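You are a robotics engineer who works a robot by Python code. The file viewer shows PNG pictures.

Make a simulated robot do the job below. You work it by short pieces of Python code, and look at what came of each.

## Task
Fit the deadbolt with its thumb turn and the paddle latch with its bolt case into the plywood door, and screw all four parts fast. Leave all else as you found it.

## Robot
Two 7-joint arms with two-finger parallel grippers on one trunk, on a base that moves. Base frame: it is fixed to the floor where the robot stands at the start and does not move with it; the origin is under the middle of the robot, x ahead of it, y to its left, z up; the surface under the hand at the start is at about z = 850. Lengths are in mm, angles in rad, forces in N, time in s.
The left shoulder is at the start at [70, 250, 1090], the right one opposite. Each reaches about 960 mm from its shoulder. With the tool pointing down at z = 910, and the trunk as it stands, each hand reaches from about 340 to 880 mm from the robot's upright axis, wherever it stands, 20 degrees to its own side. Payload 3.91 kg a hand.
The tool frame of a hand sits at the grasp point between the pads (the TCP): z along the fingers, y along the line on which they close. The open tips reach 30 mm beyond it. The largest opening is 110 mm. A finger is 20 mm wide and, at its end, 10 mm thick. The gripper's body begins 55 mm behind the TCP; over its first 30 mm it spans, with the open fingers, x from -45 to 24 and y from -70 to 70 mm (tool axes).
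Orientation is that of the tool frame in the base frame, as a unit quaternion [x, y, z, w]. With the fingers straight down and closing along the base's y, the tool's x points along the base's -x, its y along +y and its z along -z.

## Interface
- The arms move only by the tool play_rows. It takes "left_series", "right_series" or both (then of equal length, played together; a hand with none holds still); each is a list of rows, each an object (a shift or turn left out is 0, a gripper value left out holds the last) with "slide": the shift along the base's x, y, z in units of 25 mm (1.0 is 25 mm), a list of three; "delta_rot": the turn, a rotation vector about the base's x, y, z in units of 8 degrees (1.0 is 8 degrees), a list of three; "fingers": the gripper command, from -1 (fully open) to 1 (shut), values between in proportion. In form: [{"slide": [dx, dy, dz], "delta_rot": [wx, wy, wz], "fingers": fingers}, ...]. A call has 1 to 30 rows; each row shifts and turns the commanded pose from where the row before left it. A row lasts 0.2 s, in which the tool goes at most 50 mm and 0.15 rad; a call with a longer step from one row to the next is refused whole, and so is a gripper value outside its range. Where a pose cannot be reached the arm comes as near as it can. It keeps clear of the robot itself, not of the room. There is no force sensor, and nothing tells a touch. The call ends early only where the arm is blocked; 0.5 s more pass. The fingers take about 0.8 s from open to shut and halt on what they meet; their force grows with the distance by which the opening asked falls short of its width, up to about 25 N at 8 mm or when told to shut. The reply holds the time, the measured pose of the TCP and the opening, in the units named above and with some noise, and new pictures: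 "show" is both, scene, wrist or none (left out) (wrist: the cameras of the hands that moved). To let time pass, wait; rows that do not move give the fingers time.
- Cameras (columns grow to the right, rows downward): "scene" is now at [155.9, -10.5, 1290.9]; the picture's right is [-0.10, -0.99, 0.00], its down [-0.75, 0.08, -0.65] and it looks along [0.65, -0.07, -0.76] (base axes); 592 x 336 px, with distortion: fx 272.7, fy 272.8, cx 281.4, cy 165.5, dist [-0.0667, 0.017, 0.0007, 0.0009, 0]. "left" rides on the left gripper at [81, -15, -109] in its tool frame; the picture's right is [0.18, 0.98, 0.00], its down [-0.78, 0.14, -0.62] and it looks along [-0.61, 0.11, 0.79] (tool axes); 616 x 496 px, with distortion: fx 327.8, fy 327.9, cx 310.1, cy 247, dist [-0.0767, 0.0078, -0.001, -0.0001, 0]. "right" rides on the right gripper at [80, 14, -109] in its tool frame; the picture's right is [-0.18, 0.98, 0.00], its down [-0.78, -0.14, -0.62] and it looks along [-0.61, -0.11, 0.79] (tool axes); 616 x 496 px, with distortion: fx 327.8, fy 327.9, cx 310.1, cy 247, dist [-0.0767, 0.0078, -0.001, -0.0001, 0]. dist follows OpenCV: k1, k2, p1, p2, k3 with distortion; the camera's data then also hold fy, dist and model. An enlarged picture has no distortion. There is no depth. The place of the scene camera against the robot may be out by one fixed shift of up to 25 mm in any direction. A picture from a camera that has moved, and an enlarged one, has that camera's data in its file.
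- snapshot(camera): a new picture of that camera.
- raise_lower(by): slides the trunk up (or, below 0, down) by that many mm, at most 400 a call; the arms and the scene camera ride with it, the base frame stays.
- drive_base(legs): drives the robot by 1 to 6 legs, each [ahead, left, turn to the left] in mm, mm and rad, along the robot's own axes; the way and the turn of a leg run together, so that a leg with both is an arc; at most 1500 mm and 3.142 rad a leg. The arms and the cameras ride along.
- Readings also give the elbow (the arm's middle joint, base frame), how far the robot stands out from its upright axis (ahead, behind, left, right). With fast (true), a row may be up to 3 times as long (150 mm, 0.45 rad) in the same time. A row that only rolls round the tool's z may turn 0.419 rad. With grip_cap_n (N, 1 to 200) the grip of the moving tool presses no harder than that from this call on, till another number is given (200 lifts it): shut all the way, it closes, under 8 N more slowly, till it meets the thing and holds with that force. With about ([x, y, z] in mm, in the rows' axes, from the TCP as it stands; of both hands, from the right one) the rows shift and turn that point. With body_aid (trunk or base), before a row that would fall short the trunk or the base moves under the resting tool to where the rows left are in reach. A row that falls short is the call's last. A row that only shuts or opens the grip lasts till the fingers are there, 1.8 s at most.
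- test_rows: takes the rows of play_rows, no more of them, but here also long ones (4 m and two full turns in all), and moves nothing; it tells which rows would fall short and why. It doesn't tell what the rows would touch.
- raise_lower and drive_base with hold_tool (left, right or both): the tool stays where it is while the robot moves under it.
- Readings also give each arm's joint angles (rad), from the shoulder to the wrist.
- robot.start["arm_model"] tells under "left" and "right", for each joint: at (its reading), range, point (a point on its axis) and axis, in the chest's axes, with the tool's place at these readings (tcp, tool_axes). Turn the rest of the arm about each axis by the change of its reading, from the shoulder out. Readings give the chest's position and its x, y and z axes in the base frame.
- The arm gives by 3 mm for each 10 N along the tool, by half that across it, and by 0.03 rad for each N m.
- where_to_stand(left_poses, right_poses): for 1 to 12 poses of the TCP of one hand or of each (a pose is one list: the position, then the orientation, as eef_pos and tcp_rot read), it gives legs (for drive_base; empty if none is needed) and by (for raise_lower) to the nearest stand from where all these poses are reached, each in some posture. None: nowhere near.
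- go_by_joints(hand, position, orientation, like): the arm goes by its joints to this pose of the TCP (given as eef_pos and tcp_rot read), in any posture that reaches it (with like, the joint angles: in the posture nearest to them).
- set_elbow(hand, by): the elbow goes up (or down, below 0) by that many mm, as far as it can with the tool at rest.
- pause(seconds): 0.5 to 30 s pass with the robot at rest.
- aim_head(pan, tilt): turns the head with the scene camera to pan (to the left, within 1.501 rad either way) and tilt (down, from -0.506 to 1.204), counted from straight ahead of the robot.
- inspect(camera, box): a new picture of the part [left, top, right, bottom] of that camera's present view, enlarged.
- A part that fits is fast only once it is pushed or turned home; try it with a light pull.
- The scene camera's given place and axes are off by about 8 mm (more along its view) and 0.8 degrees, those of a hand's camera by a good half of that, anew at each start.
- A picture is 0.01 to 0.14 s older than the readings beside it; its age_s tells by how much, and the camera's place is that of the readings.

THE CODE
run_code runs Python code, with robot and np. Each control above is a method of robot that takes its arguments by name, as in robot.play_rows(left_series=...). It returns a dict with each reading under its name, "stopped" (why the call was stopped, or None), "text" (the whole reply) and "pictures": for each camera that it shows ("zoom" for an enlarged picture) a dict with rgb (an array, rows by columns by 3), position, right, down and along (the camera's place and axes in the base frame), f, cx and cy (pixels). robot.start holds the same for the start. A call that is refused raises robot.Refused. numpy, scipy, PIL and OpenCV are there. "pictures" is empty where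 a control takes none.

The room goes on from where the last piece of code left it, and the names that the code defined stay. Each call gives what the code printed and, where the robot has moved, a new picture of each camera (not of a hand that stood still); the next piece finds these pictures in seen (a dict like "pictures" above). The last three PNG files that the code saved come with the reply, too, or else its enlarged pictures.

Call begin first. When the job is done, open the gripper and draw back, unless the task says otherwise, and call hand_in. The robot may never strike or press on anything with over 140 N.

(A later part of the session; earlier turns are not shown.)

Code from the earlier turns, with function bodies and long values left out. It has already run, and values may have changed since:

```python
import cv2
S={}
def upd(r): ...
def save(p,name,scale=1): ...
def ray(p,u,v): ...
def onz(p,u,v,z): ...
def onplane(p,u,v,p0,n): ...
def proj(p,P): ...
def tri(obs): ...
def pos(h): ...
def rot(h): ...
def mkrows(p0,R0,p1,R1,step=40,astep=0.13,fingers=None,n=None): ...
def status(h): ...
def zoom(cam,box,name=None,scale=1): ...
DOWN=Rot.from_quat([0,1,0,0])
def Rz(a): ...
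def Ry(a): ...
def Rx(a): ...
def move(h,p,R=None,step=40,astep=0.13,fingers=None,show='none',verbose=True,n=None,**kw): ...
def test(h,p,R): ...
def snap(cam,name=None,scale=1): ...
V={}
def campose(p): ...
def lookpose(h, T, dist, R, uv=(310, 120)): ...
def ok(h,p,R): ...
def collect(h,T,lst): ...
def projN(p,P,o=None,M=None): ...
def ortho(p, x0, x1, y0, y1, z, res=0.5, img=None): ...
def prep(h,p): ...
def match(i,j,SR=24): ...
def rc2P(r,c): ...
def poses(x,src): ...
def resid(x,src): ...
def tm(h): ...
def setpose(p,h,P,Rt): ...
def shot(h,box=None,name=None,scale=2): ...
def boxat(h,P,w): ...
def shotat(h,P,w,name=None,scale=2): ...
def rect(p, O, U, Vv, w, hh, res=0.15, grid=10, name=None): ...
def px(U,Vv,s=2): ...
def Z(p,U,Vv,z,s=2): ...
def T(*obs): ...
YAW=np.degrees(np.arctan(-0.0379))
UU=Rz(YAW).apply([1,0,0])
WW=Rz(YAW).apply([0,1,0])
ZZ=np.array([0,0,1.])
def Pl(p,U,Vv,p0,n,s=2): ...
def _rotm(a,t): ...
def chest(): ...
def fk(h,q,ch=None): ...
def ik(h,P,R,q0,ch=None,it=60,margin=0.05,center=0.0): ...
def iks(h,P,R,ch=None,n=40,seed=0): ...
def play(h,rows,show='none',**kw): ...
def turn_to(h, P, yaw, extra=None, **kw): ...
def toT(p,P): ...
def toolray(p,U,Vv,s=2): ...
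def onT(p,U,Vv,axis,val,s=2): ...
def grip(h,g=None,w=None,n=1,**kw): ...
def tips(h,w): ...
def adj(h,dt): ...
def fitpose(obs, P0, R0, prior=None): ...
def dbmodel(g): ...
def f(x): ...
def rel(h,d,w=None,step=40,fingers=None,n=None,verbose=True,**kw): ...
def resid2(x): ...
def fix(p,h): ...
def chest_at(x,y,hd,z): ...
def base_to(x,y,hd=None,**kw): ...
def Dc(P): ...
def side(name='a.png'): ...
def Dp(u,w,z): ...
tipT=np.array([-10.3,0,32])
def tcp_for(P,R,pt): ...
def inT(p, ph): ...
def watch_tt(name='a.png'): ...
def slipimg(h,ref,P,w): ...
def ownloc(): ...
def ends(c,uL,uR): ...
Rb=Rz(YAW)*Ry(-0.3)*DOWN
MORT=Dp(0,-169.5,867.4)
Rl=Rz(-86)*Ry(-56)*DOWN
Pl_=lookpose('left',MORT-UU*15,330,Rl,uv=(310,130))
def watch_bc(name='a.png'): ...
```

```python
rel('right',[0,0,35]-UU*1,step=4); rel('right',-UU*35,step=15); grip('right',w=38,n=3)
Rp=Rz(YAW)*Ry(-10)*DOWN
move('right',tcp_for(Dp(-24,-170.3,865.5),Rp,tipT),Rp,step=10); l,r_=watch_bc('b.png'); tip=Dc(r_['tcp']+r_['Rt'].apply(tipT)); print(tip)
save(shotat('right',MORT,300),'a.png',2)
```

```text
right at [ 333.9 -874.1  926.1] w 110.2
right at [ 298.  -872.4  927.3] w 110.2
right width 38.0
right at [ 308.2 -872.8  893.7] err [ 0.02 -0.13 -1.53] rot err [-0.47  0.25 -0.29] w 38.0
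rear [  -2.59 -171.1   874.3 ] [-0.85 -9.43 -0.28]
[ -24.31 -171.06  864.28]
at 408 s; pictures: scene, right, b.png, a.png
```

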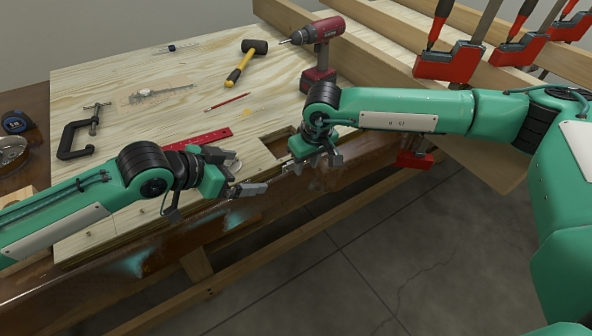

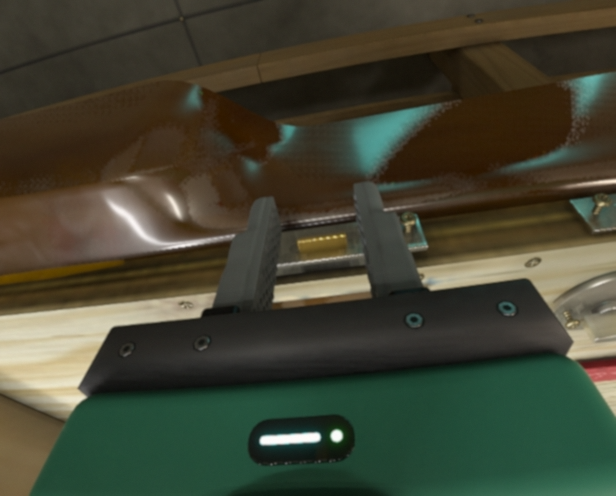

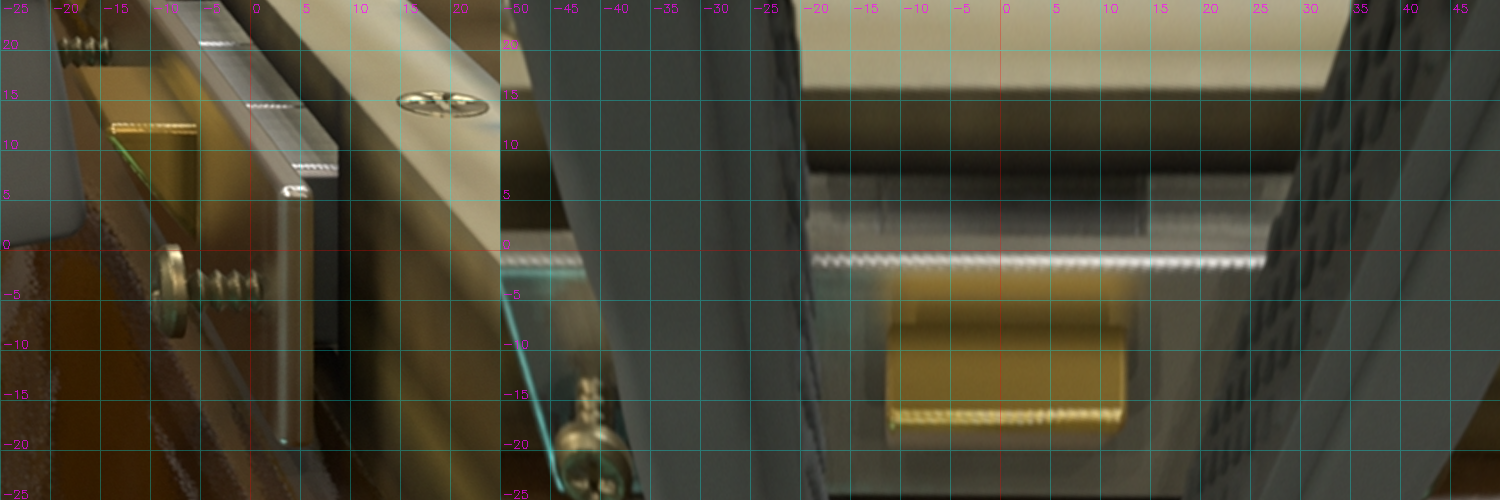

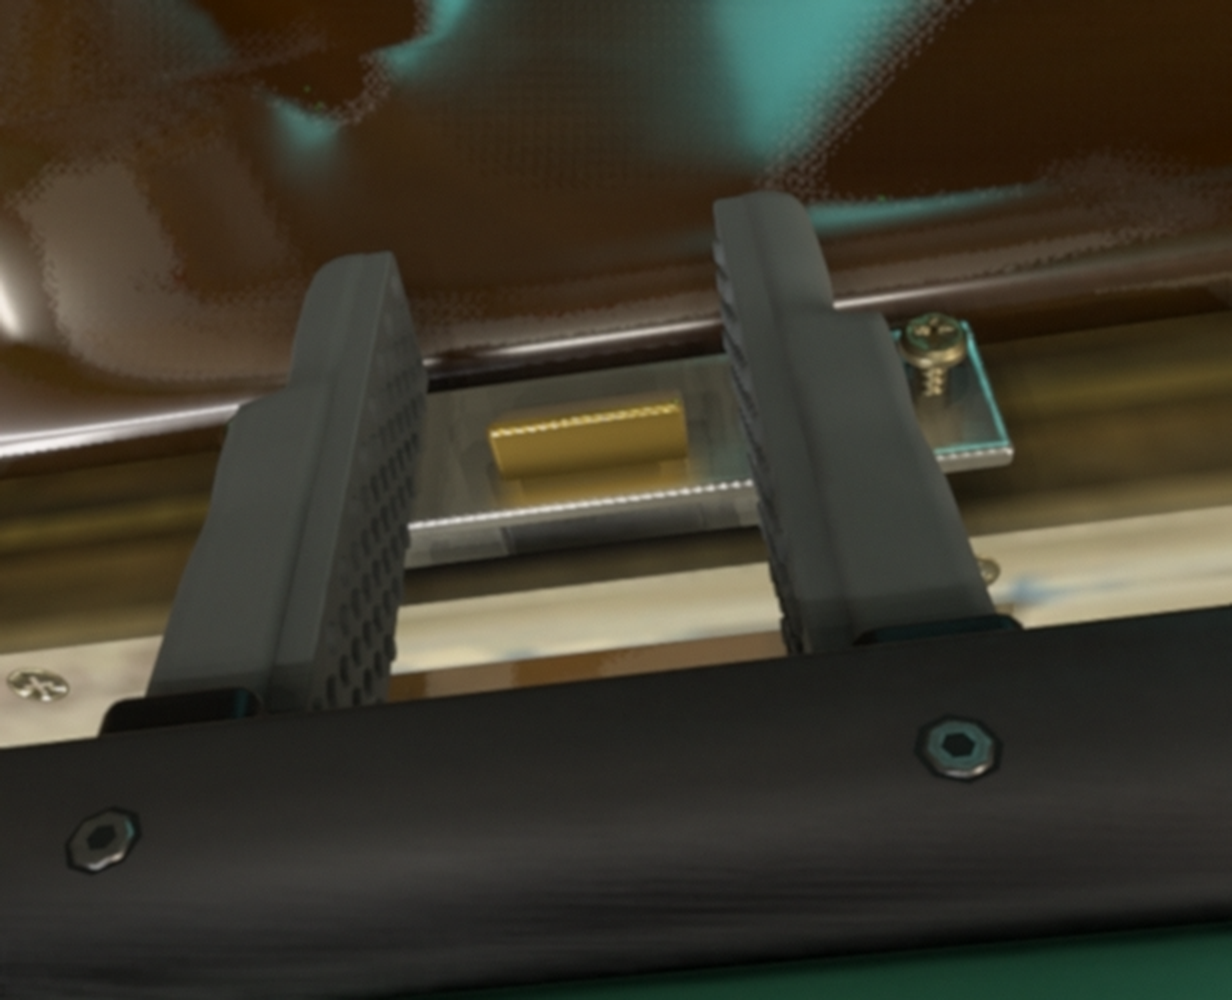

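```python
rel('right',UU*12+WW*0.8+[0,0,1.5],step=4); rel('right',UU*11.5,step=1.5); l,r_=watch_bc('b.png'); print(Dc(r_['tcp']+r_['Rt'].apply(tipT)))
rel('right',-UU*25,step=6); rel('right',[0,0,90])
move('left',Pl_+[0,150,130],Rz(-70)*Ry(-30)*DOWN)
R=Rz(YAW)*Ry(12)*DOWN
move('right',Dp(8,-170,1090)-R.apply(tm('right')[0]),R); upd(robot.pause(seconds=0.5))
p=V['bc_in']=shotat('right',Dp(30,-170,880),250); print(Dc(p['position']))
rect(p,Dp(10,-170,876),-WW,UU,130,70,res=0.1,grid=5,name='a.png');
```

```text
right at [ 322.2 -872.2  895.5] w 38.0
right at [ 329.6 -873.8  895.7] w 38.0
rear [  18.46 -170.84  875.86] [-0.6  -9.31 -0.04]
[  -3.28 -170.85  865.89]
right at [ 305.7 -872.5  895.9] w 37.9
right at [ 306.1 -872.9  985.5] w 37.9
left at [ 315.6 -541.3 1093.9] err [-1.06  0.89  0.4 ] rot err [-0.36  0.28  0.15] w 110.0
right at [ 414.7 -890.1  966.8] err [ 0.41 -1.06 -0.26] rot err [0.37 0.17 0.17] w 37.9
[   8.51 -172.18 1090.28]
at 418 s; pictures: scene, right, left, b.png, a.png
```

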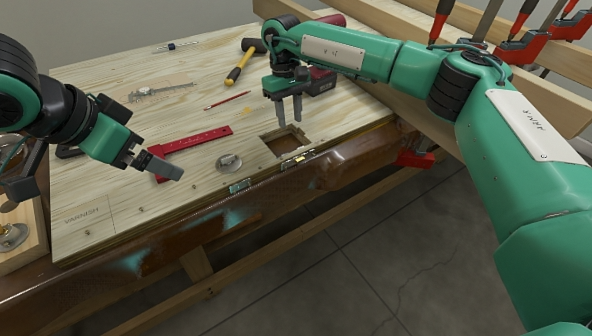

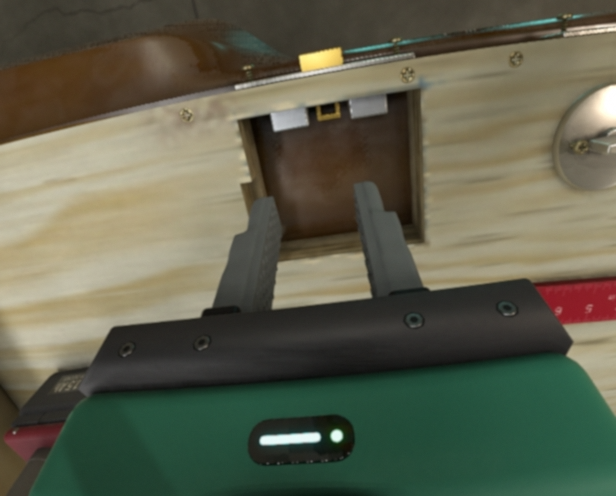

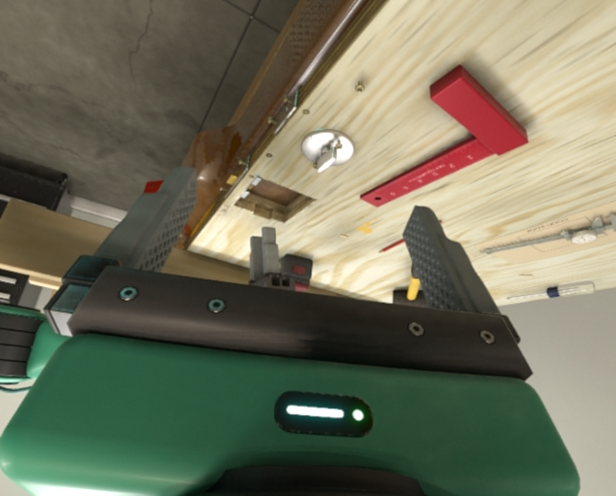

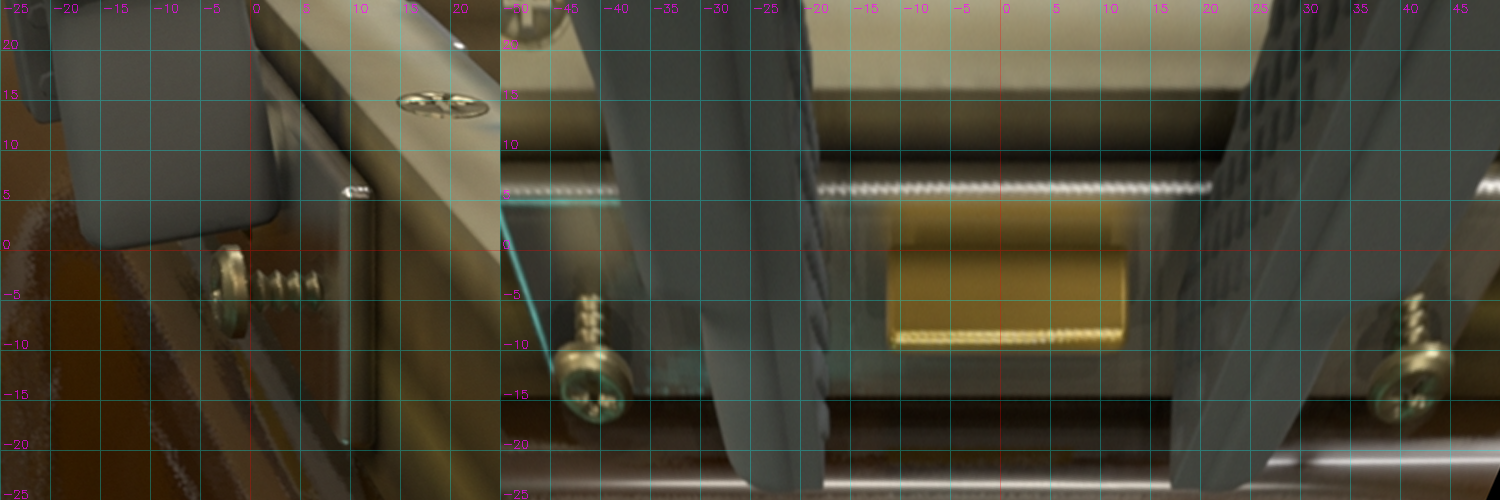

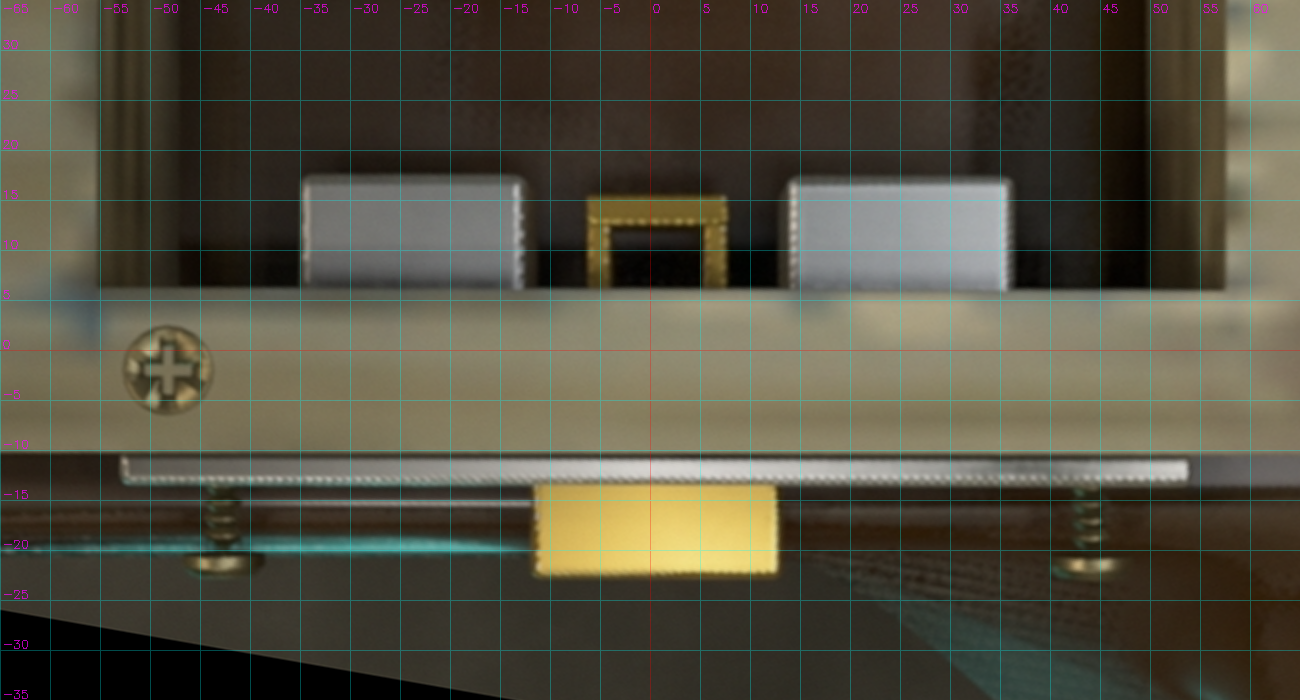

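```python
move('right',[280,-760,1130],Rz(-10)*DOWN); grip('right',-1)
move('left',[300,-350,1150],Rz(-10)*DOWN)
base_to(-200,-200,0.0); base_to(-130,-130)
upd(robot.aim_head(pan=0.15,tilt=0.8))
status('left');status('right')
PAD=np.array([553,-5,880.])
move('left',[530,10,1090],DOWN); upd(robot.pause(seconds=0.5)); V['pad_b']=shotat('left',PAD,210,'a.png')
R=Rz(-90)*Ry(-45)*DOWN; P=lookpose('left',PAD-[0,0,15],290,R,uv=(310,120)); print(P,ok('left',P,R))
move('left',P+[0,0,80],R); move('left',P,R); upd(robot.pause(seconds=0.5)); V['pad_c']=shotat('left',PAD-[0,0,10],210,'b.png')
```

```text
right at [ 277.9 -757.3 1128.6] err [-2.1  2.7 -1.4] rot err [-0.23  0.02  0.02] w 37.9
right width 110.0
left at [ 301.5 -348.6 1150.5] err [1.5 1.4 0.5] rot err [ 0.24  0.09 -0.1 ] w 110.0
base [-197.2, -199.4, -0.003] chest [-195.1, -204.8, 1173.6]
base [-130.6, -137.9, -0.001] chest [-128.3, -136.3, 1173.8]
left pos [ 338.1   80.8 1150.1] x [-1.   -0.02  0.  ] z [-0.  0. -1.] w 110.0 q [1.829, 0.885, -1.396, 2.065, 1.897, -1.819, 1.258]
right pos [ 395.  -325.7 1130.1] x [-1.   -0.02  0.  ] z [-0. -0. -1.] w 110.0 q [1.763, 0.759, -1.415, 1.897, -1.346, 1.798, -1.995]
left at [ 531.     9.3 1090.3] err [ 1.  -0.7  0.3] rot err [-0.23  0.34  0.11] w 110.0
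[552.97 115.52 982.74] (True, 'every row is in reach')
left at [ 552.7  114.7 1063.1] err [-0.27 -0.82  0.36] rot err [ 0.03 -0.04  0.11] w 110.0
left at [553.7 116.9 982.7] err [ 0.73  1.38 -0.04] rot err [-0.08  0.   -0.  ] w 110.0
at 437 s; pictures: scene, right, left, a.png, b.png
```

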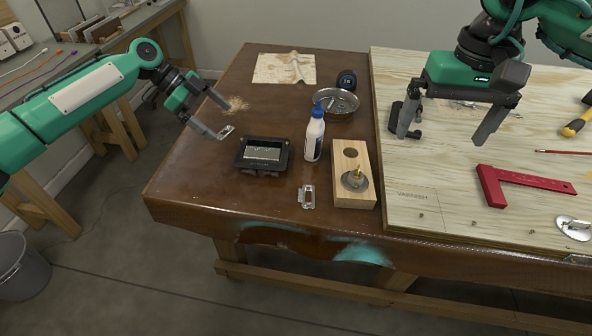

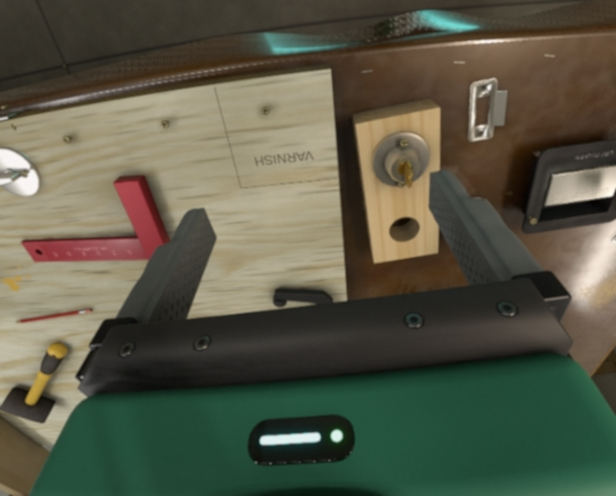

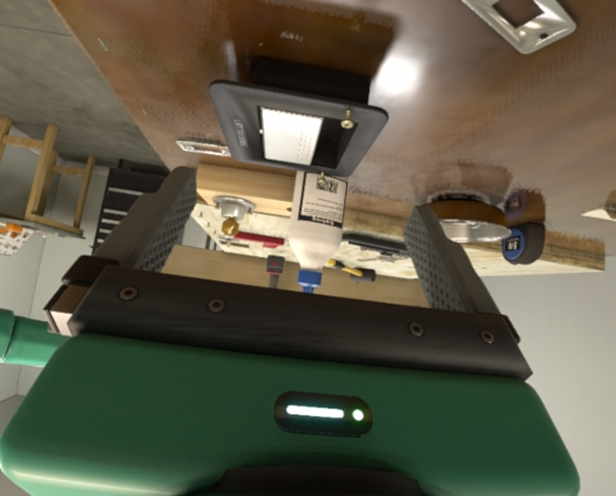

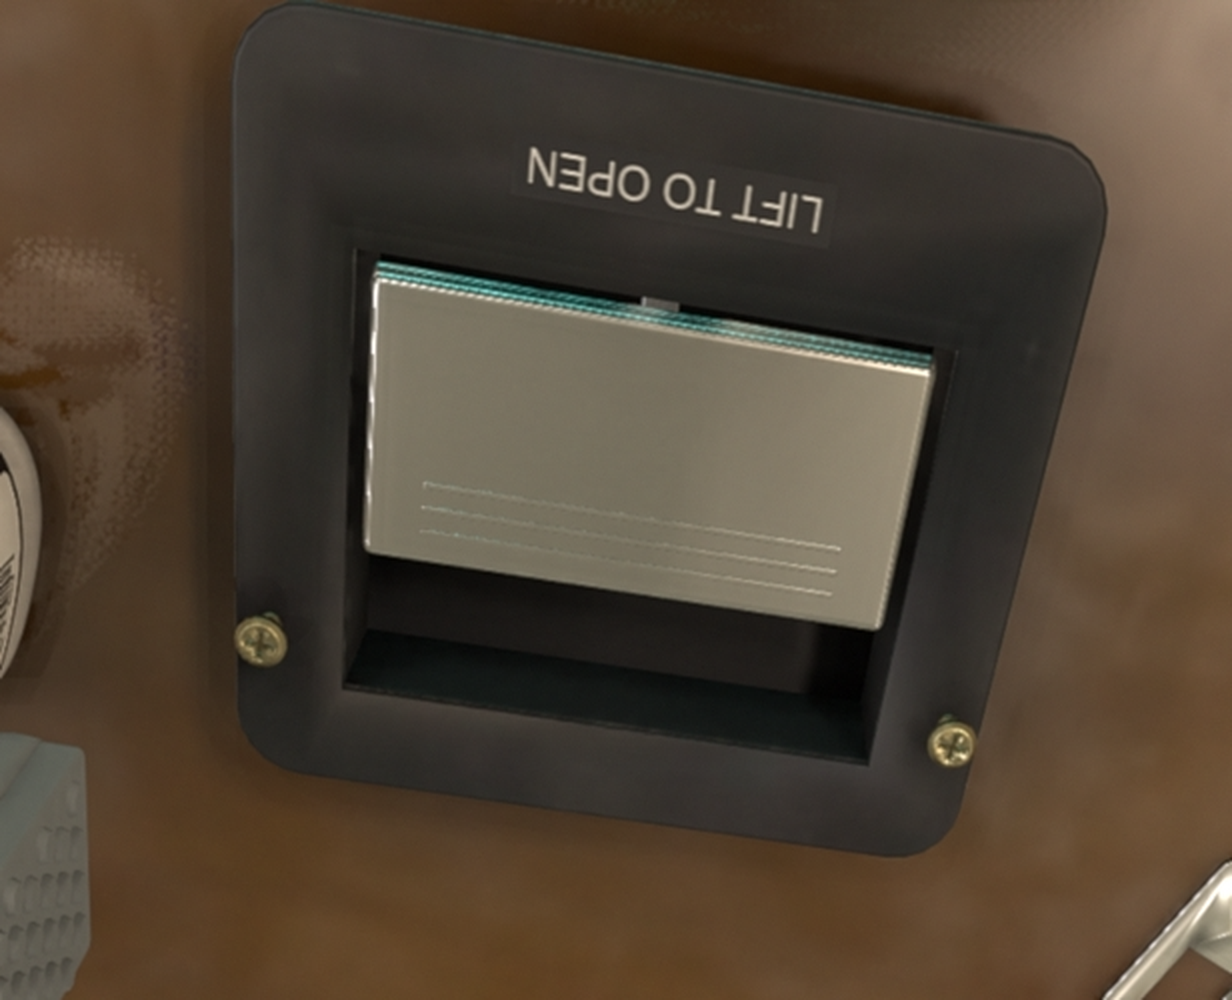

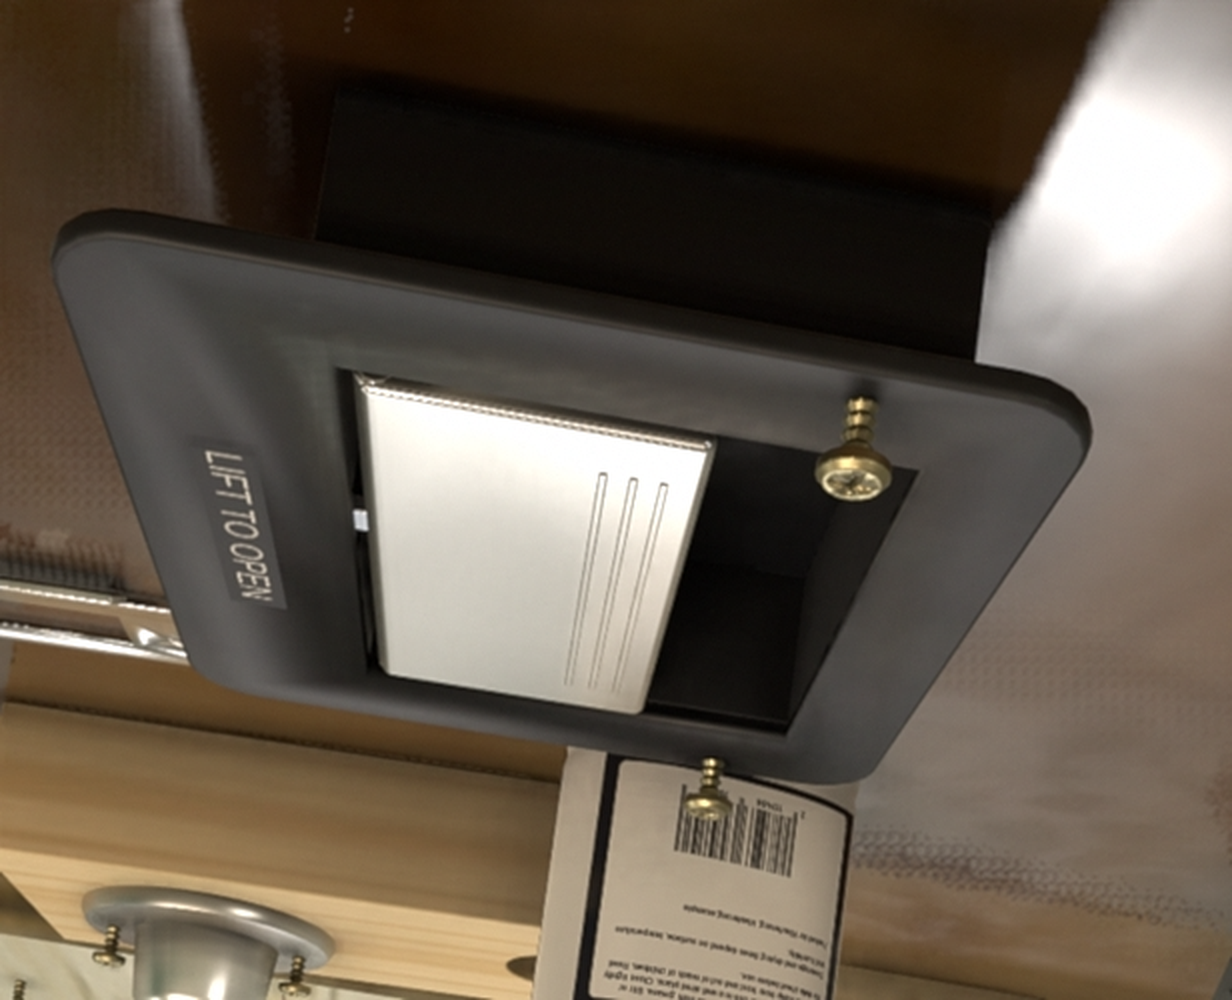

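```python
b,c,a=V['pad_b'],V['pad_c'],V['pad_a']; Q={}
for n,o in dict(pkNL=[(b,958,350),(c,338,368),(a,345,742)],pkNR=[(b,358,249),(c,367,680),(a,897,640)],pkFL=[(b,869,765),(c,920,470),(a,230,342)],pkFR=[(b,342,687),(c,786,738),(a,847,214)],
  sL=[(b,952,746),(c,852,483),(a,161,443)],sR=[(b,260,642),(c,706,812),(a,949,287)],pdFL=[(b,882,630),(c,716,444),(a,293,491)],pdFR=[(b,364,551),(c,642,714),(a,847,381)],arm=[(b,661,304),(c,361,520)]).items():
    Q[n],e=T(*o); print(n,Q[n],e)
d=(Q['pkNL']-Q['pkNR'])+(Q['pkFL']-Q['pkFR']); yp=np.degrees(np.arctan2(-d[0],d[1])); print(yp)
Rpd=Rz(yp); Op=(Q['pkFL']+Q['pkFR'])/2; Op[2]=np.mean([Q[k][2] for k in('pkNL','pkNR','pkFL','pkFR')]); print(Op)
for n in Q: print(n,Rpd.inv().apply(Q[n]-Op))
rect(b,Op+Rpd.apply([-40,0,0]),Rpd.apply([0,-1,0]),Rpd.apply([1,0,0]),150,140,res=0.14,grid=10,name='a.png')
def gam(im,g=0.5): return (255*(im/255.)**g).astype(np.uint8)
c2=dict(c); c2['rgb']=gam(c['rgb'])
rect(c2,Op+Rpd.apply([-40,52,-10]),Rpd.apply([1,0,0]),ZZ,140,60,res=0.12,grid=10,name='b.png');
```

```text
pkNL [515.01  43.87 882.98] [1.12, 0.51, 1.11]
pkNR [518.2  -52.67 883.15] [1.37, 1.18, 1.69]
pkFL [587.38  46.04 882.91] [1.27, 1.08, 1.41]
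pkFR [590.89 -50.63 881.95] [0.77, 0.61, 0.81]
sL [576.7   58.32 893.02] [1.08, 1.01, 1.31]
sR [580.5  -63.48 892.97] [0.8, 0.93, 1.05]
pdFL [561.98  42.36 882.7 ] [1.35, 0.74, 1.37]
pdFR [565.21 -48.33 882.88] [0.92, 0.77, 1.04]
arm [516.92  -3.3  879.57] [0.55, 0.55]
1.9830315881350256
[589.14  -2.29 882.75]
pkNL [-72.48  48.7    0.23]
pkNR [-72.64 -47.89   0.4 ]
pkFL [-0.08 48.37  0.16]
pkFR [  0.08 -48.37  -0.8 ]
sL [-10.33  61.01  10.27]
sR [-10.74 -60.85  10.22]
pdFL [-25.59  45.57  -0.05]
pdFR [-25.5  -45.18   0.13]
arm [-72.2    1.49  -3.18]
at 437 s; pictures: a.png, b.png
```

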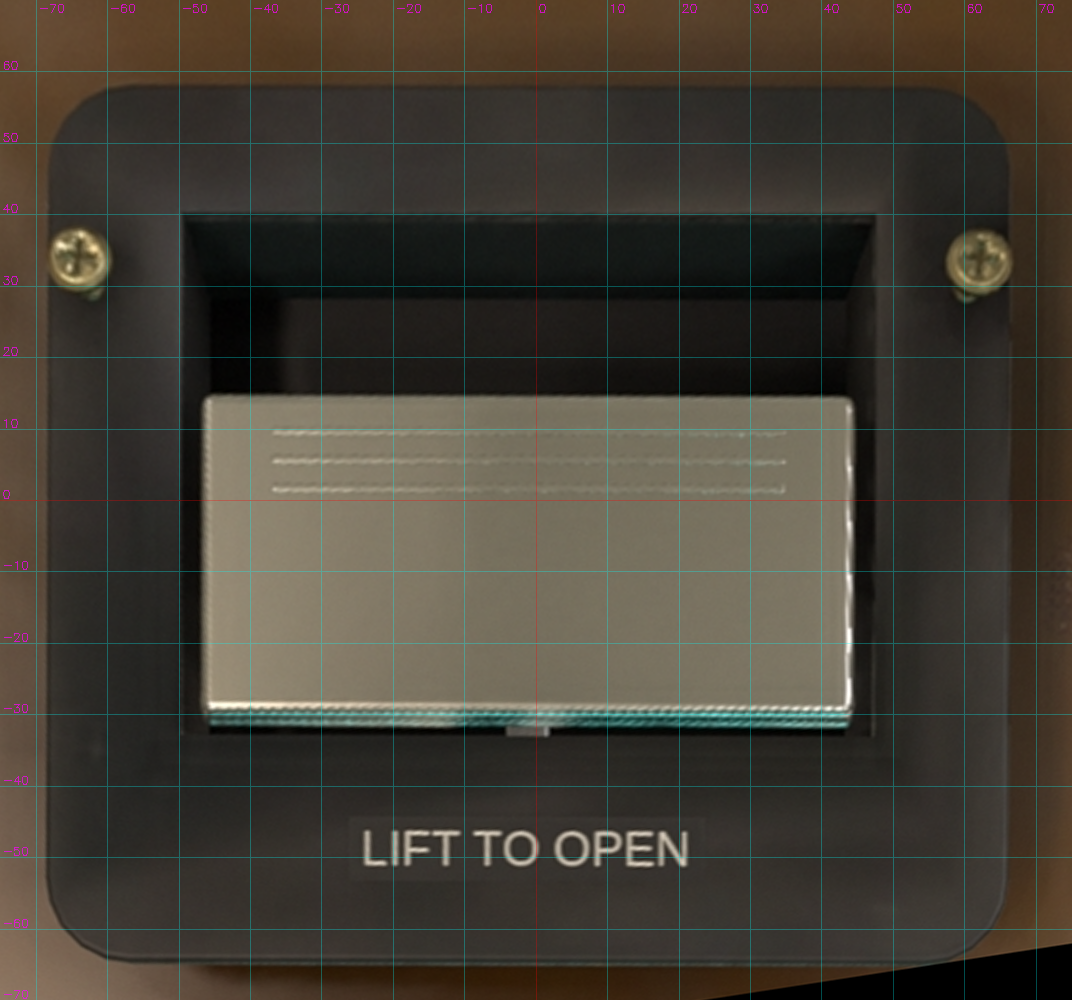

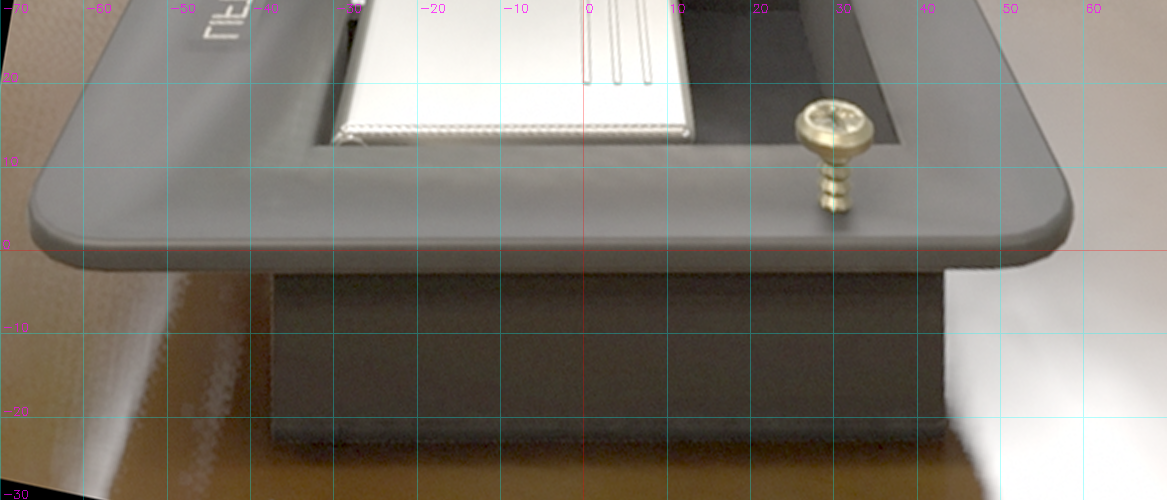

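```python
sc=seen['scene']; print('bench leg feet',onz(sc,75,238,0),onz(sc,128,165,0),'bucket',onz(sc,20,290,0))
R=Rz(-60)*Ry(-62)*DOWN; T_=Op+Rpd.apply([-80,0,-18]); P=lookpose('left',T_,330,R,uv=(310,130)); cam=P+R.apply(tm('left')[0]); print(P,cam,ok('left',P,R))
move('left',P,R); upd(robot.pause(seconds=0.5)); V['pad_d']=shotat('left',T_,150); save(gam(V['pad_d']['rgb'],0.55)[::-1,::-1],'a.png',2)
```

```text
bench leg feet [ 602.37 1172.19    0.  ] [1197.43 1168.39    0.  ] bucket [ 286.93 1266.9     0.  ]
[410.89 158.   941.37] [328.24 272.17 920.02] (True, 'every row is in reach')
left at [410.1 158.  942.3] err [-0.79 -0.    0.93] rot err [ 0.12  0.32 -0.25] w 110.0
at 440 s; pictures: scene, left, a.png
```

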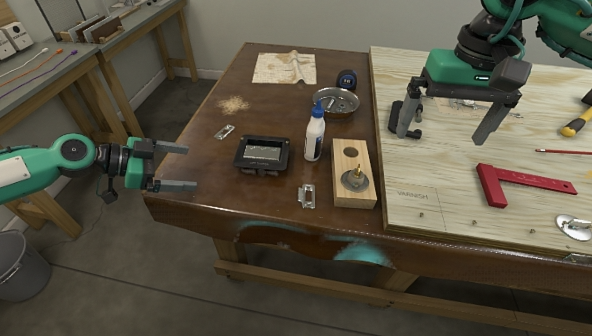

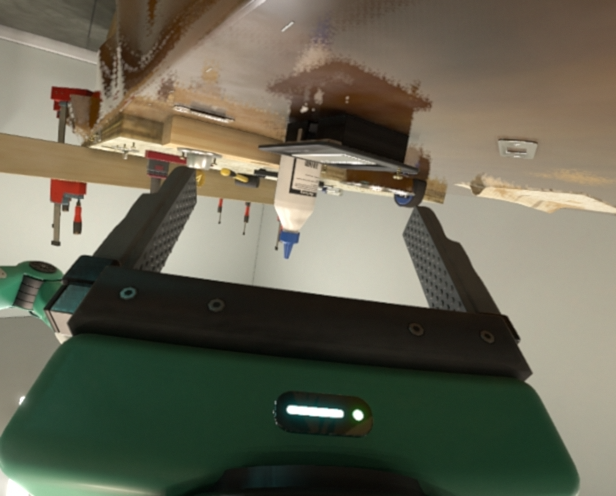

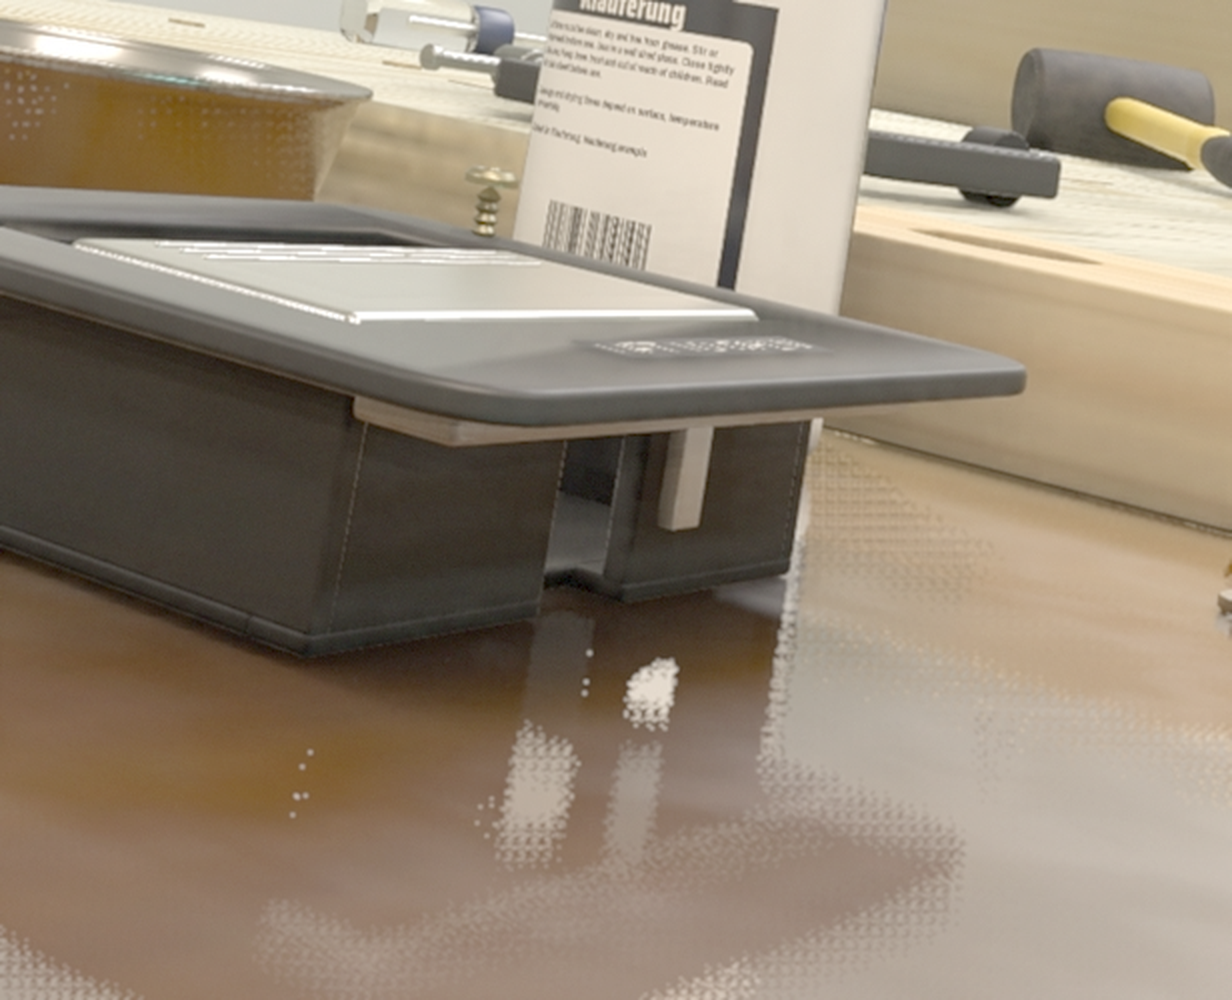

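```python
p=V['pad_d']; fl=lambda U,Vv:(1231-U,999-Vv)
def toP(P): return Rpd.inv().apply(np.array(P)-Op)
ny=Rpd.apply([0,1,0])
for n,(u,v,y) in dict(arm_front=(672,530,3),arm_back=(658,526,3),arm_frontR=(699,526,-3),ledge_front=(456,446,52),ledge_back=(353,417,52),hous_corner=(308,658,52),housR=(787,573,-52),slotL=(538,615,8.5),slotR=(626,601,-8.5)).items():
    print(n,toP(Pl(p,*fl(u,v),Op+ny*y,ny)))
move('left',[330,300,1130],Rz(-20)*Ry(-10)*DOWN)
base_to(-120,220)
upd(robot.aim_head(pan=-0.35,tilt=0.8))
Rg=Rz(yp-90)*DOWN; Pg=Op+Rpd.apply([9,0,33-9]); print(Pg)
q,o=ik('right',Pg,Rg,S['right_joint angles']); print(o,q,fk('right',q)[2][3:6])
grip('right',w=28,n=2)
move('right',Pg+[0,0,200],Rg); move('right',Pg+[0,0,35],Rg,step=25); upd(robot.pause(seconds=0.5)); print(S['right_elbow'])
V['pad_e']=shotat('right',Op+Rpd.apply([-10,0,0]),300,'a.png')
```

```text
arm_front [-90.49   3.   -20.56]
arm_back [-88.53   3.   -20.59]
arm_frontR [-90.63  -3.   -20.48]
ledge_front [-91.82  52.    -8.5 ]
ledge_back [-78.12  52.    -8.64]
hous_corner [-77.83  52.   -33.28]
housR [-77.82 -52.   -33.14]
slotL [-77.48   8.5  -33.11]
slotR [-79.02  -8.5  -32.63]
left at [ 330.9  299.5 1129.1] err [ 0.9 -0.5 -0.9] rot err [-0.08 -0.6  -0.12] w 110.0
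base [-118.8, 222.4, -0.008] chest [-117.3, 225.4, 1174.1]
[598.13  -1.98 906.75]
True [ 1.48  0.54 -1.61  1.21 -1.61  1.46 -0.93] [[ 298.58 -215.91 1139.59]
 [ 402.9  -158.1  1125.3 ]
 [ 598.16   -2.01 1096.76]]
right width 27.7
right at [ 599.4   -2.  1105.9] err [ 1.27 -0.02 -0.85] rot err [-0.4  -0.09 -0.2 ] w 27.7
right at [597.1  -2.5 940.5] err [-1.03 -0.52 -1.25] rot err [0.16 0.16 0.12] w 27.7
[294.1, -220.6, 1158.5]
at 454 s; pictures: scene, right, left, a.png
```

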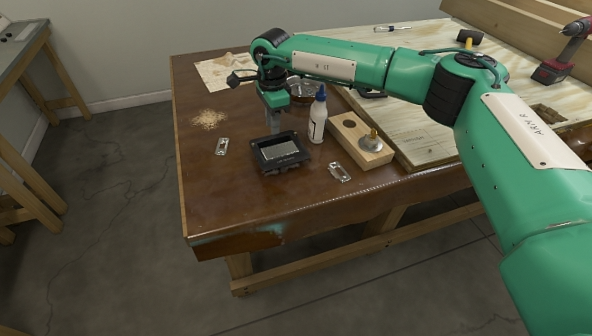

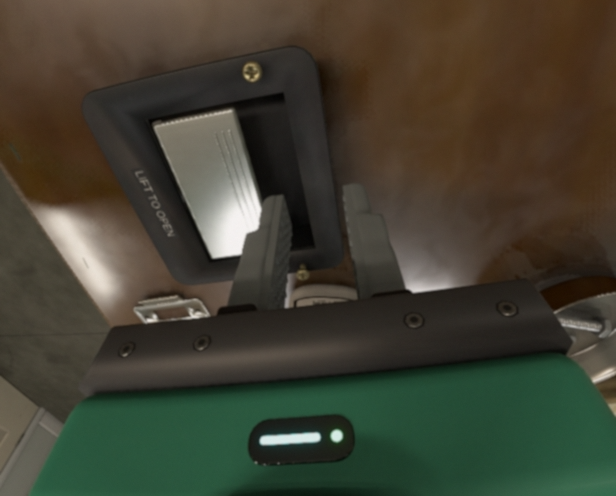

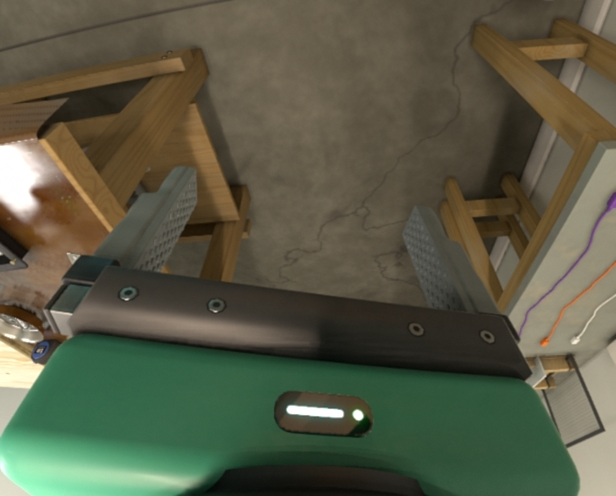

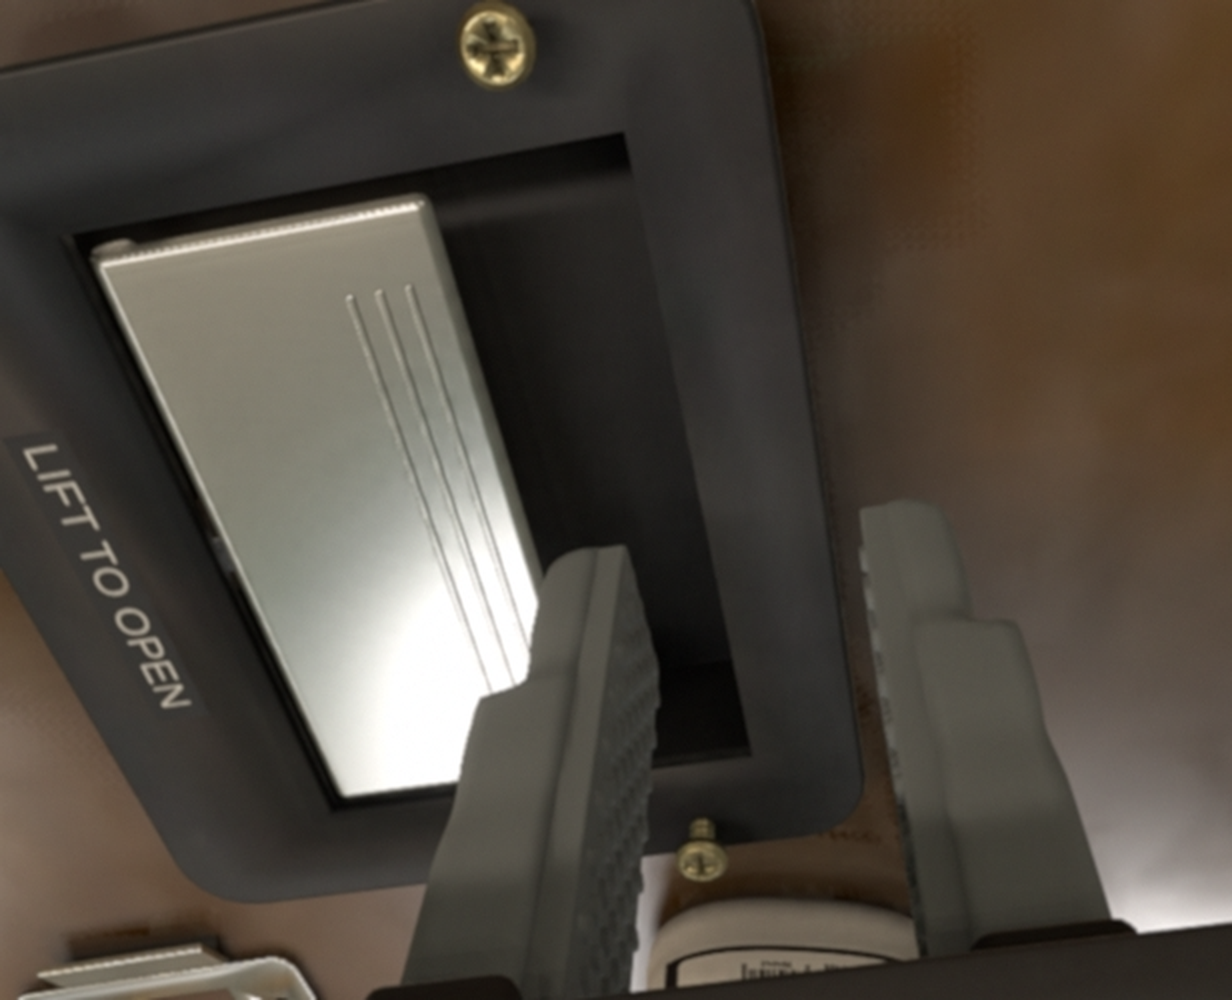

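```python
PM=dict(pkNL=(-72.55,48.35,0),pkNR=(-72.55,-48.35,0),pkFL=(0,48.35,0),pkFR=(0,-48.35,0),sL=(-10.5,60.9,10.2),sR=(-10.5,-60.9,10.2),pdFL=(-25.55,45.4,0))
e=V['pad_e']
Op2,Rp2,err=fitpose([(e,PM[k],*uv) for k,uv in dict(pkNL=(73,234),pkNR=(332,812),pkFL=(624,132),pkFR=(750,755),sL=(496,47),sR=(700,864)).items()],Op,Rpd); print(Op2,Rp2.as_euler('ZYX',degrees=True),err)
yp2=Rp2.as_euler('ZYX',degrees=True)[0]
Rg=Rz(yp2-90)*DOWN; Pg=Op2+Rz(yp2).apply([9,0,33-7.5])
rel('right',Pg-e['tcp'],Rg*e['Rt'].inv(),step=6)
grip('right',w=22,n=1); grip('right',1,n=3,grip_cap_n=200)
def padshot(name=None): 
    upd(robot.pause(seconds=0.5)); return shot('right',[60,0,430,298],name)
V['pad_f']=padshot()
rel('right',[0,0,12],step=2); V['pad_g']=padshot('a.png')
g1=cv2.cvtColor(V['pad_f']['rgb'],cv2.COLOR_RGB2GRAY);g2=cv2.cvtColor(V['pad_g']['rgb'],cv2.COLOR_RGB2GRAY); save(gam(np.dstack([g2,g1,g1]),0.6),'b.png',1.5)
```

```text
[589.05  -2.21 879.31] [ 1.85 -0.1  -1.52] 1.3962186190602779
right at [597.5  -2.  904.6] w 27.7
right width 21.9
right width 17.9
right at [599.6  -2.1 917.9] w 17.9
at 460 s; pictures: scene, right, a.png, b.png
```

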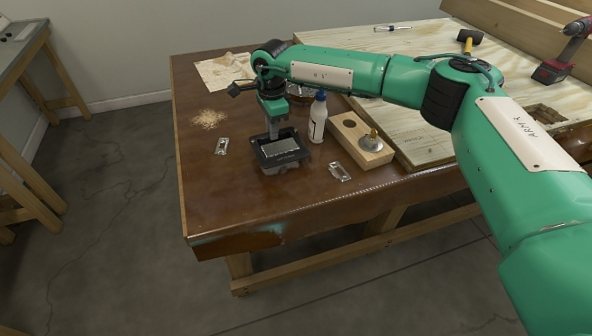

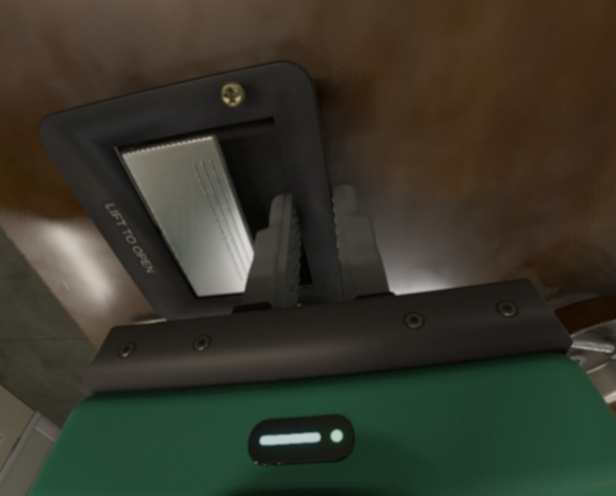

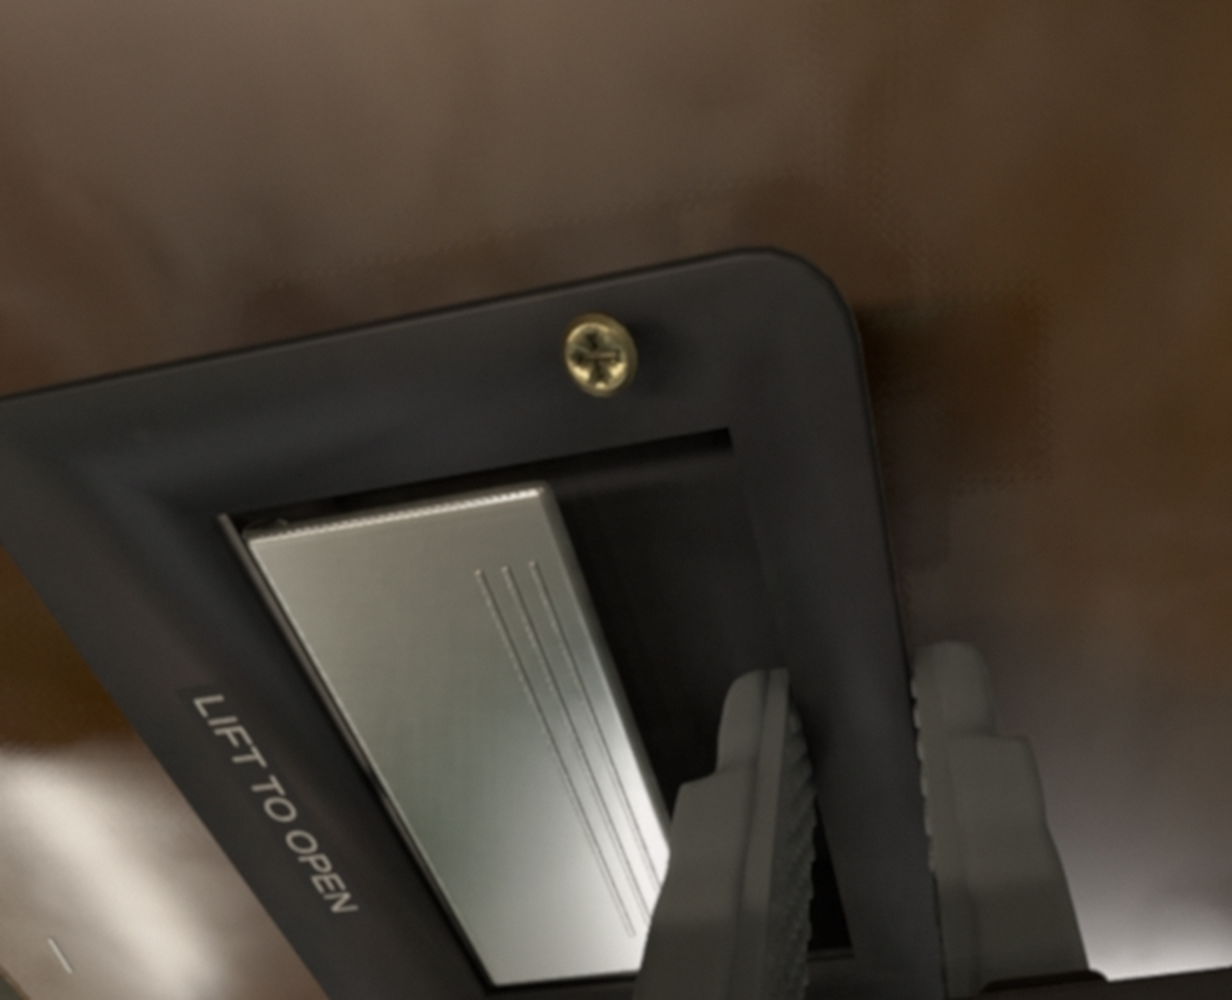

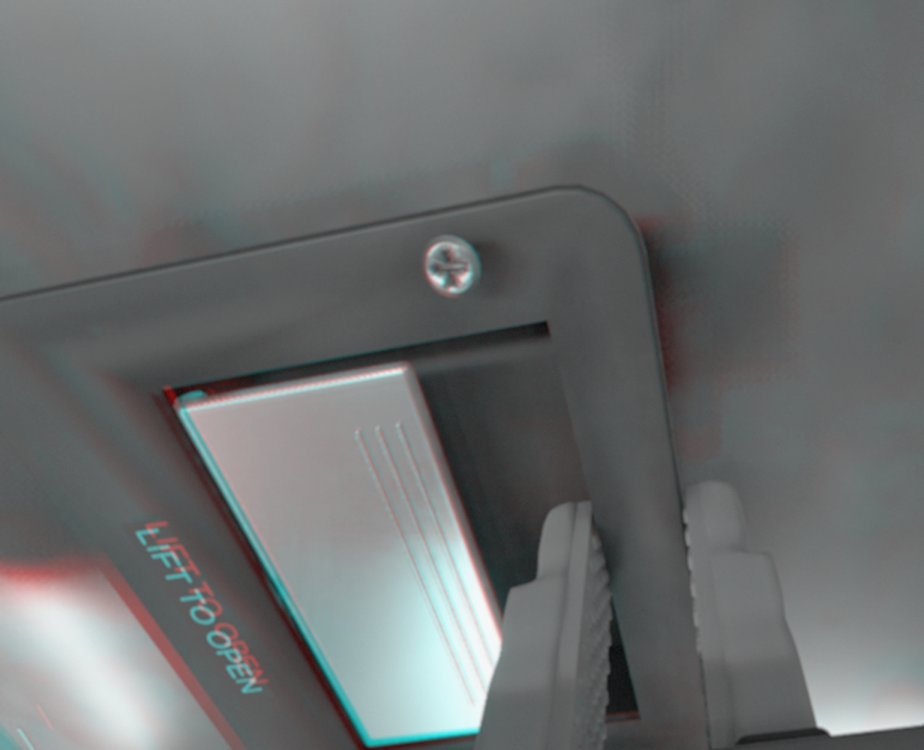

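```python
upd(robot.pause(seconds=8)); V['pad_h']=padshot()
g1=cv2.cvtColor(V['pad_g']['rgb'],cv2.COLOR_RGB2GRAY);g2=cv2.cvtColor(V['pad_h']['rgb'],cv2.COLOR_RGB2GRAY); save(gam(np.dstack([g2,g1,g1]),0.6),'b.png',1.5); print(S['right_width'])
```

```text
17.9
at 468 s; pictures: scene, b.png
```

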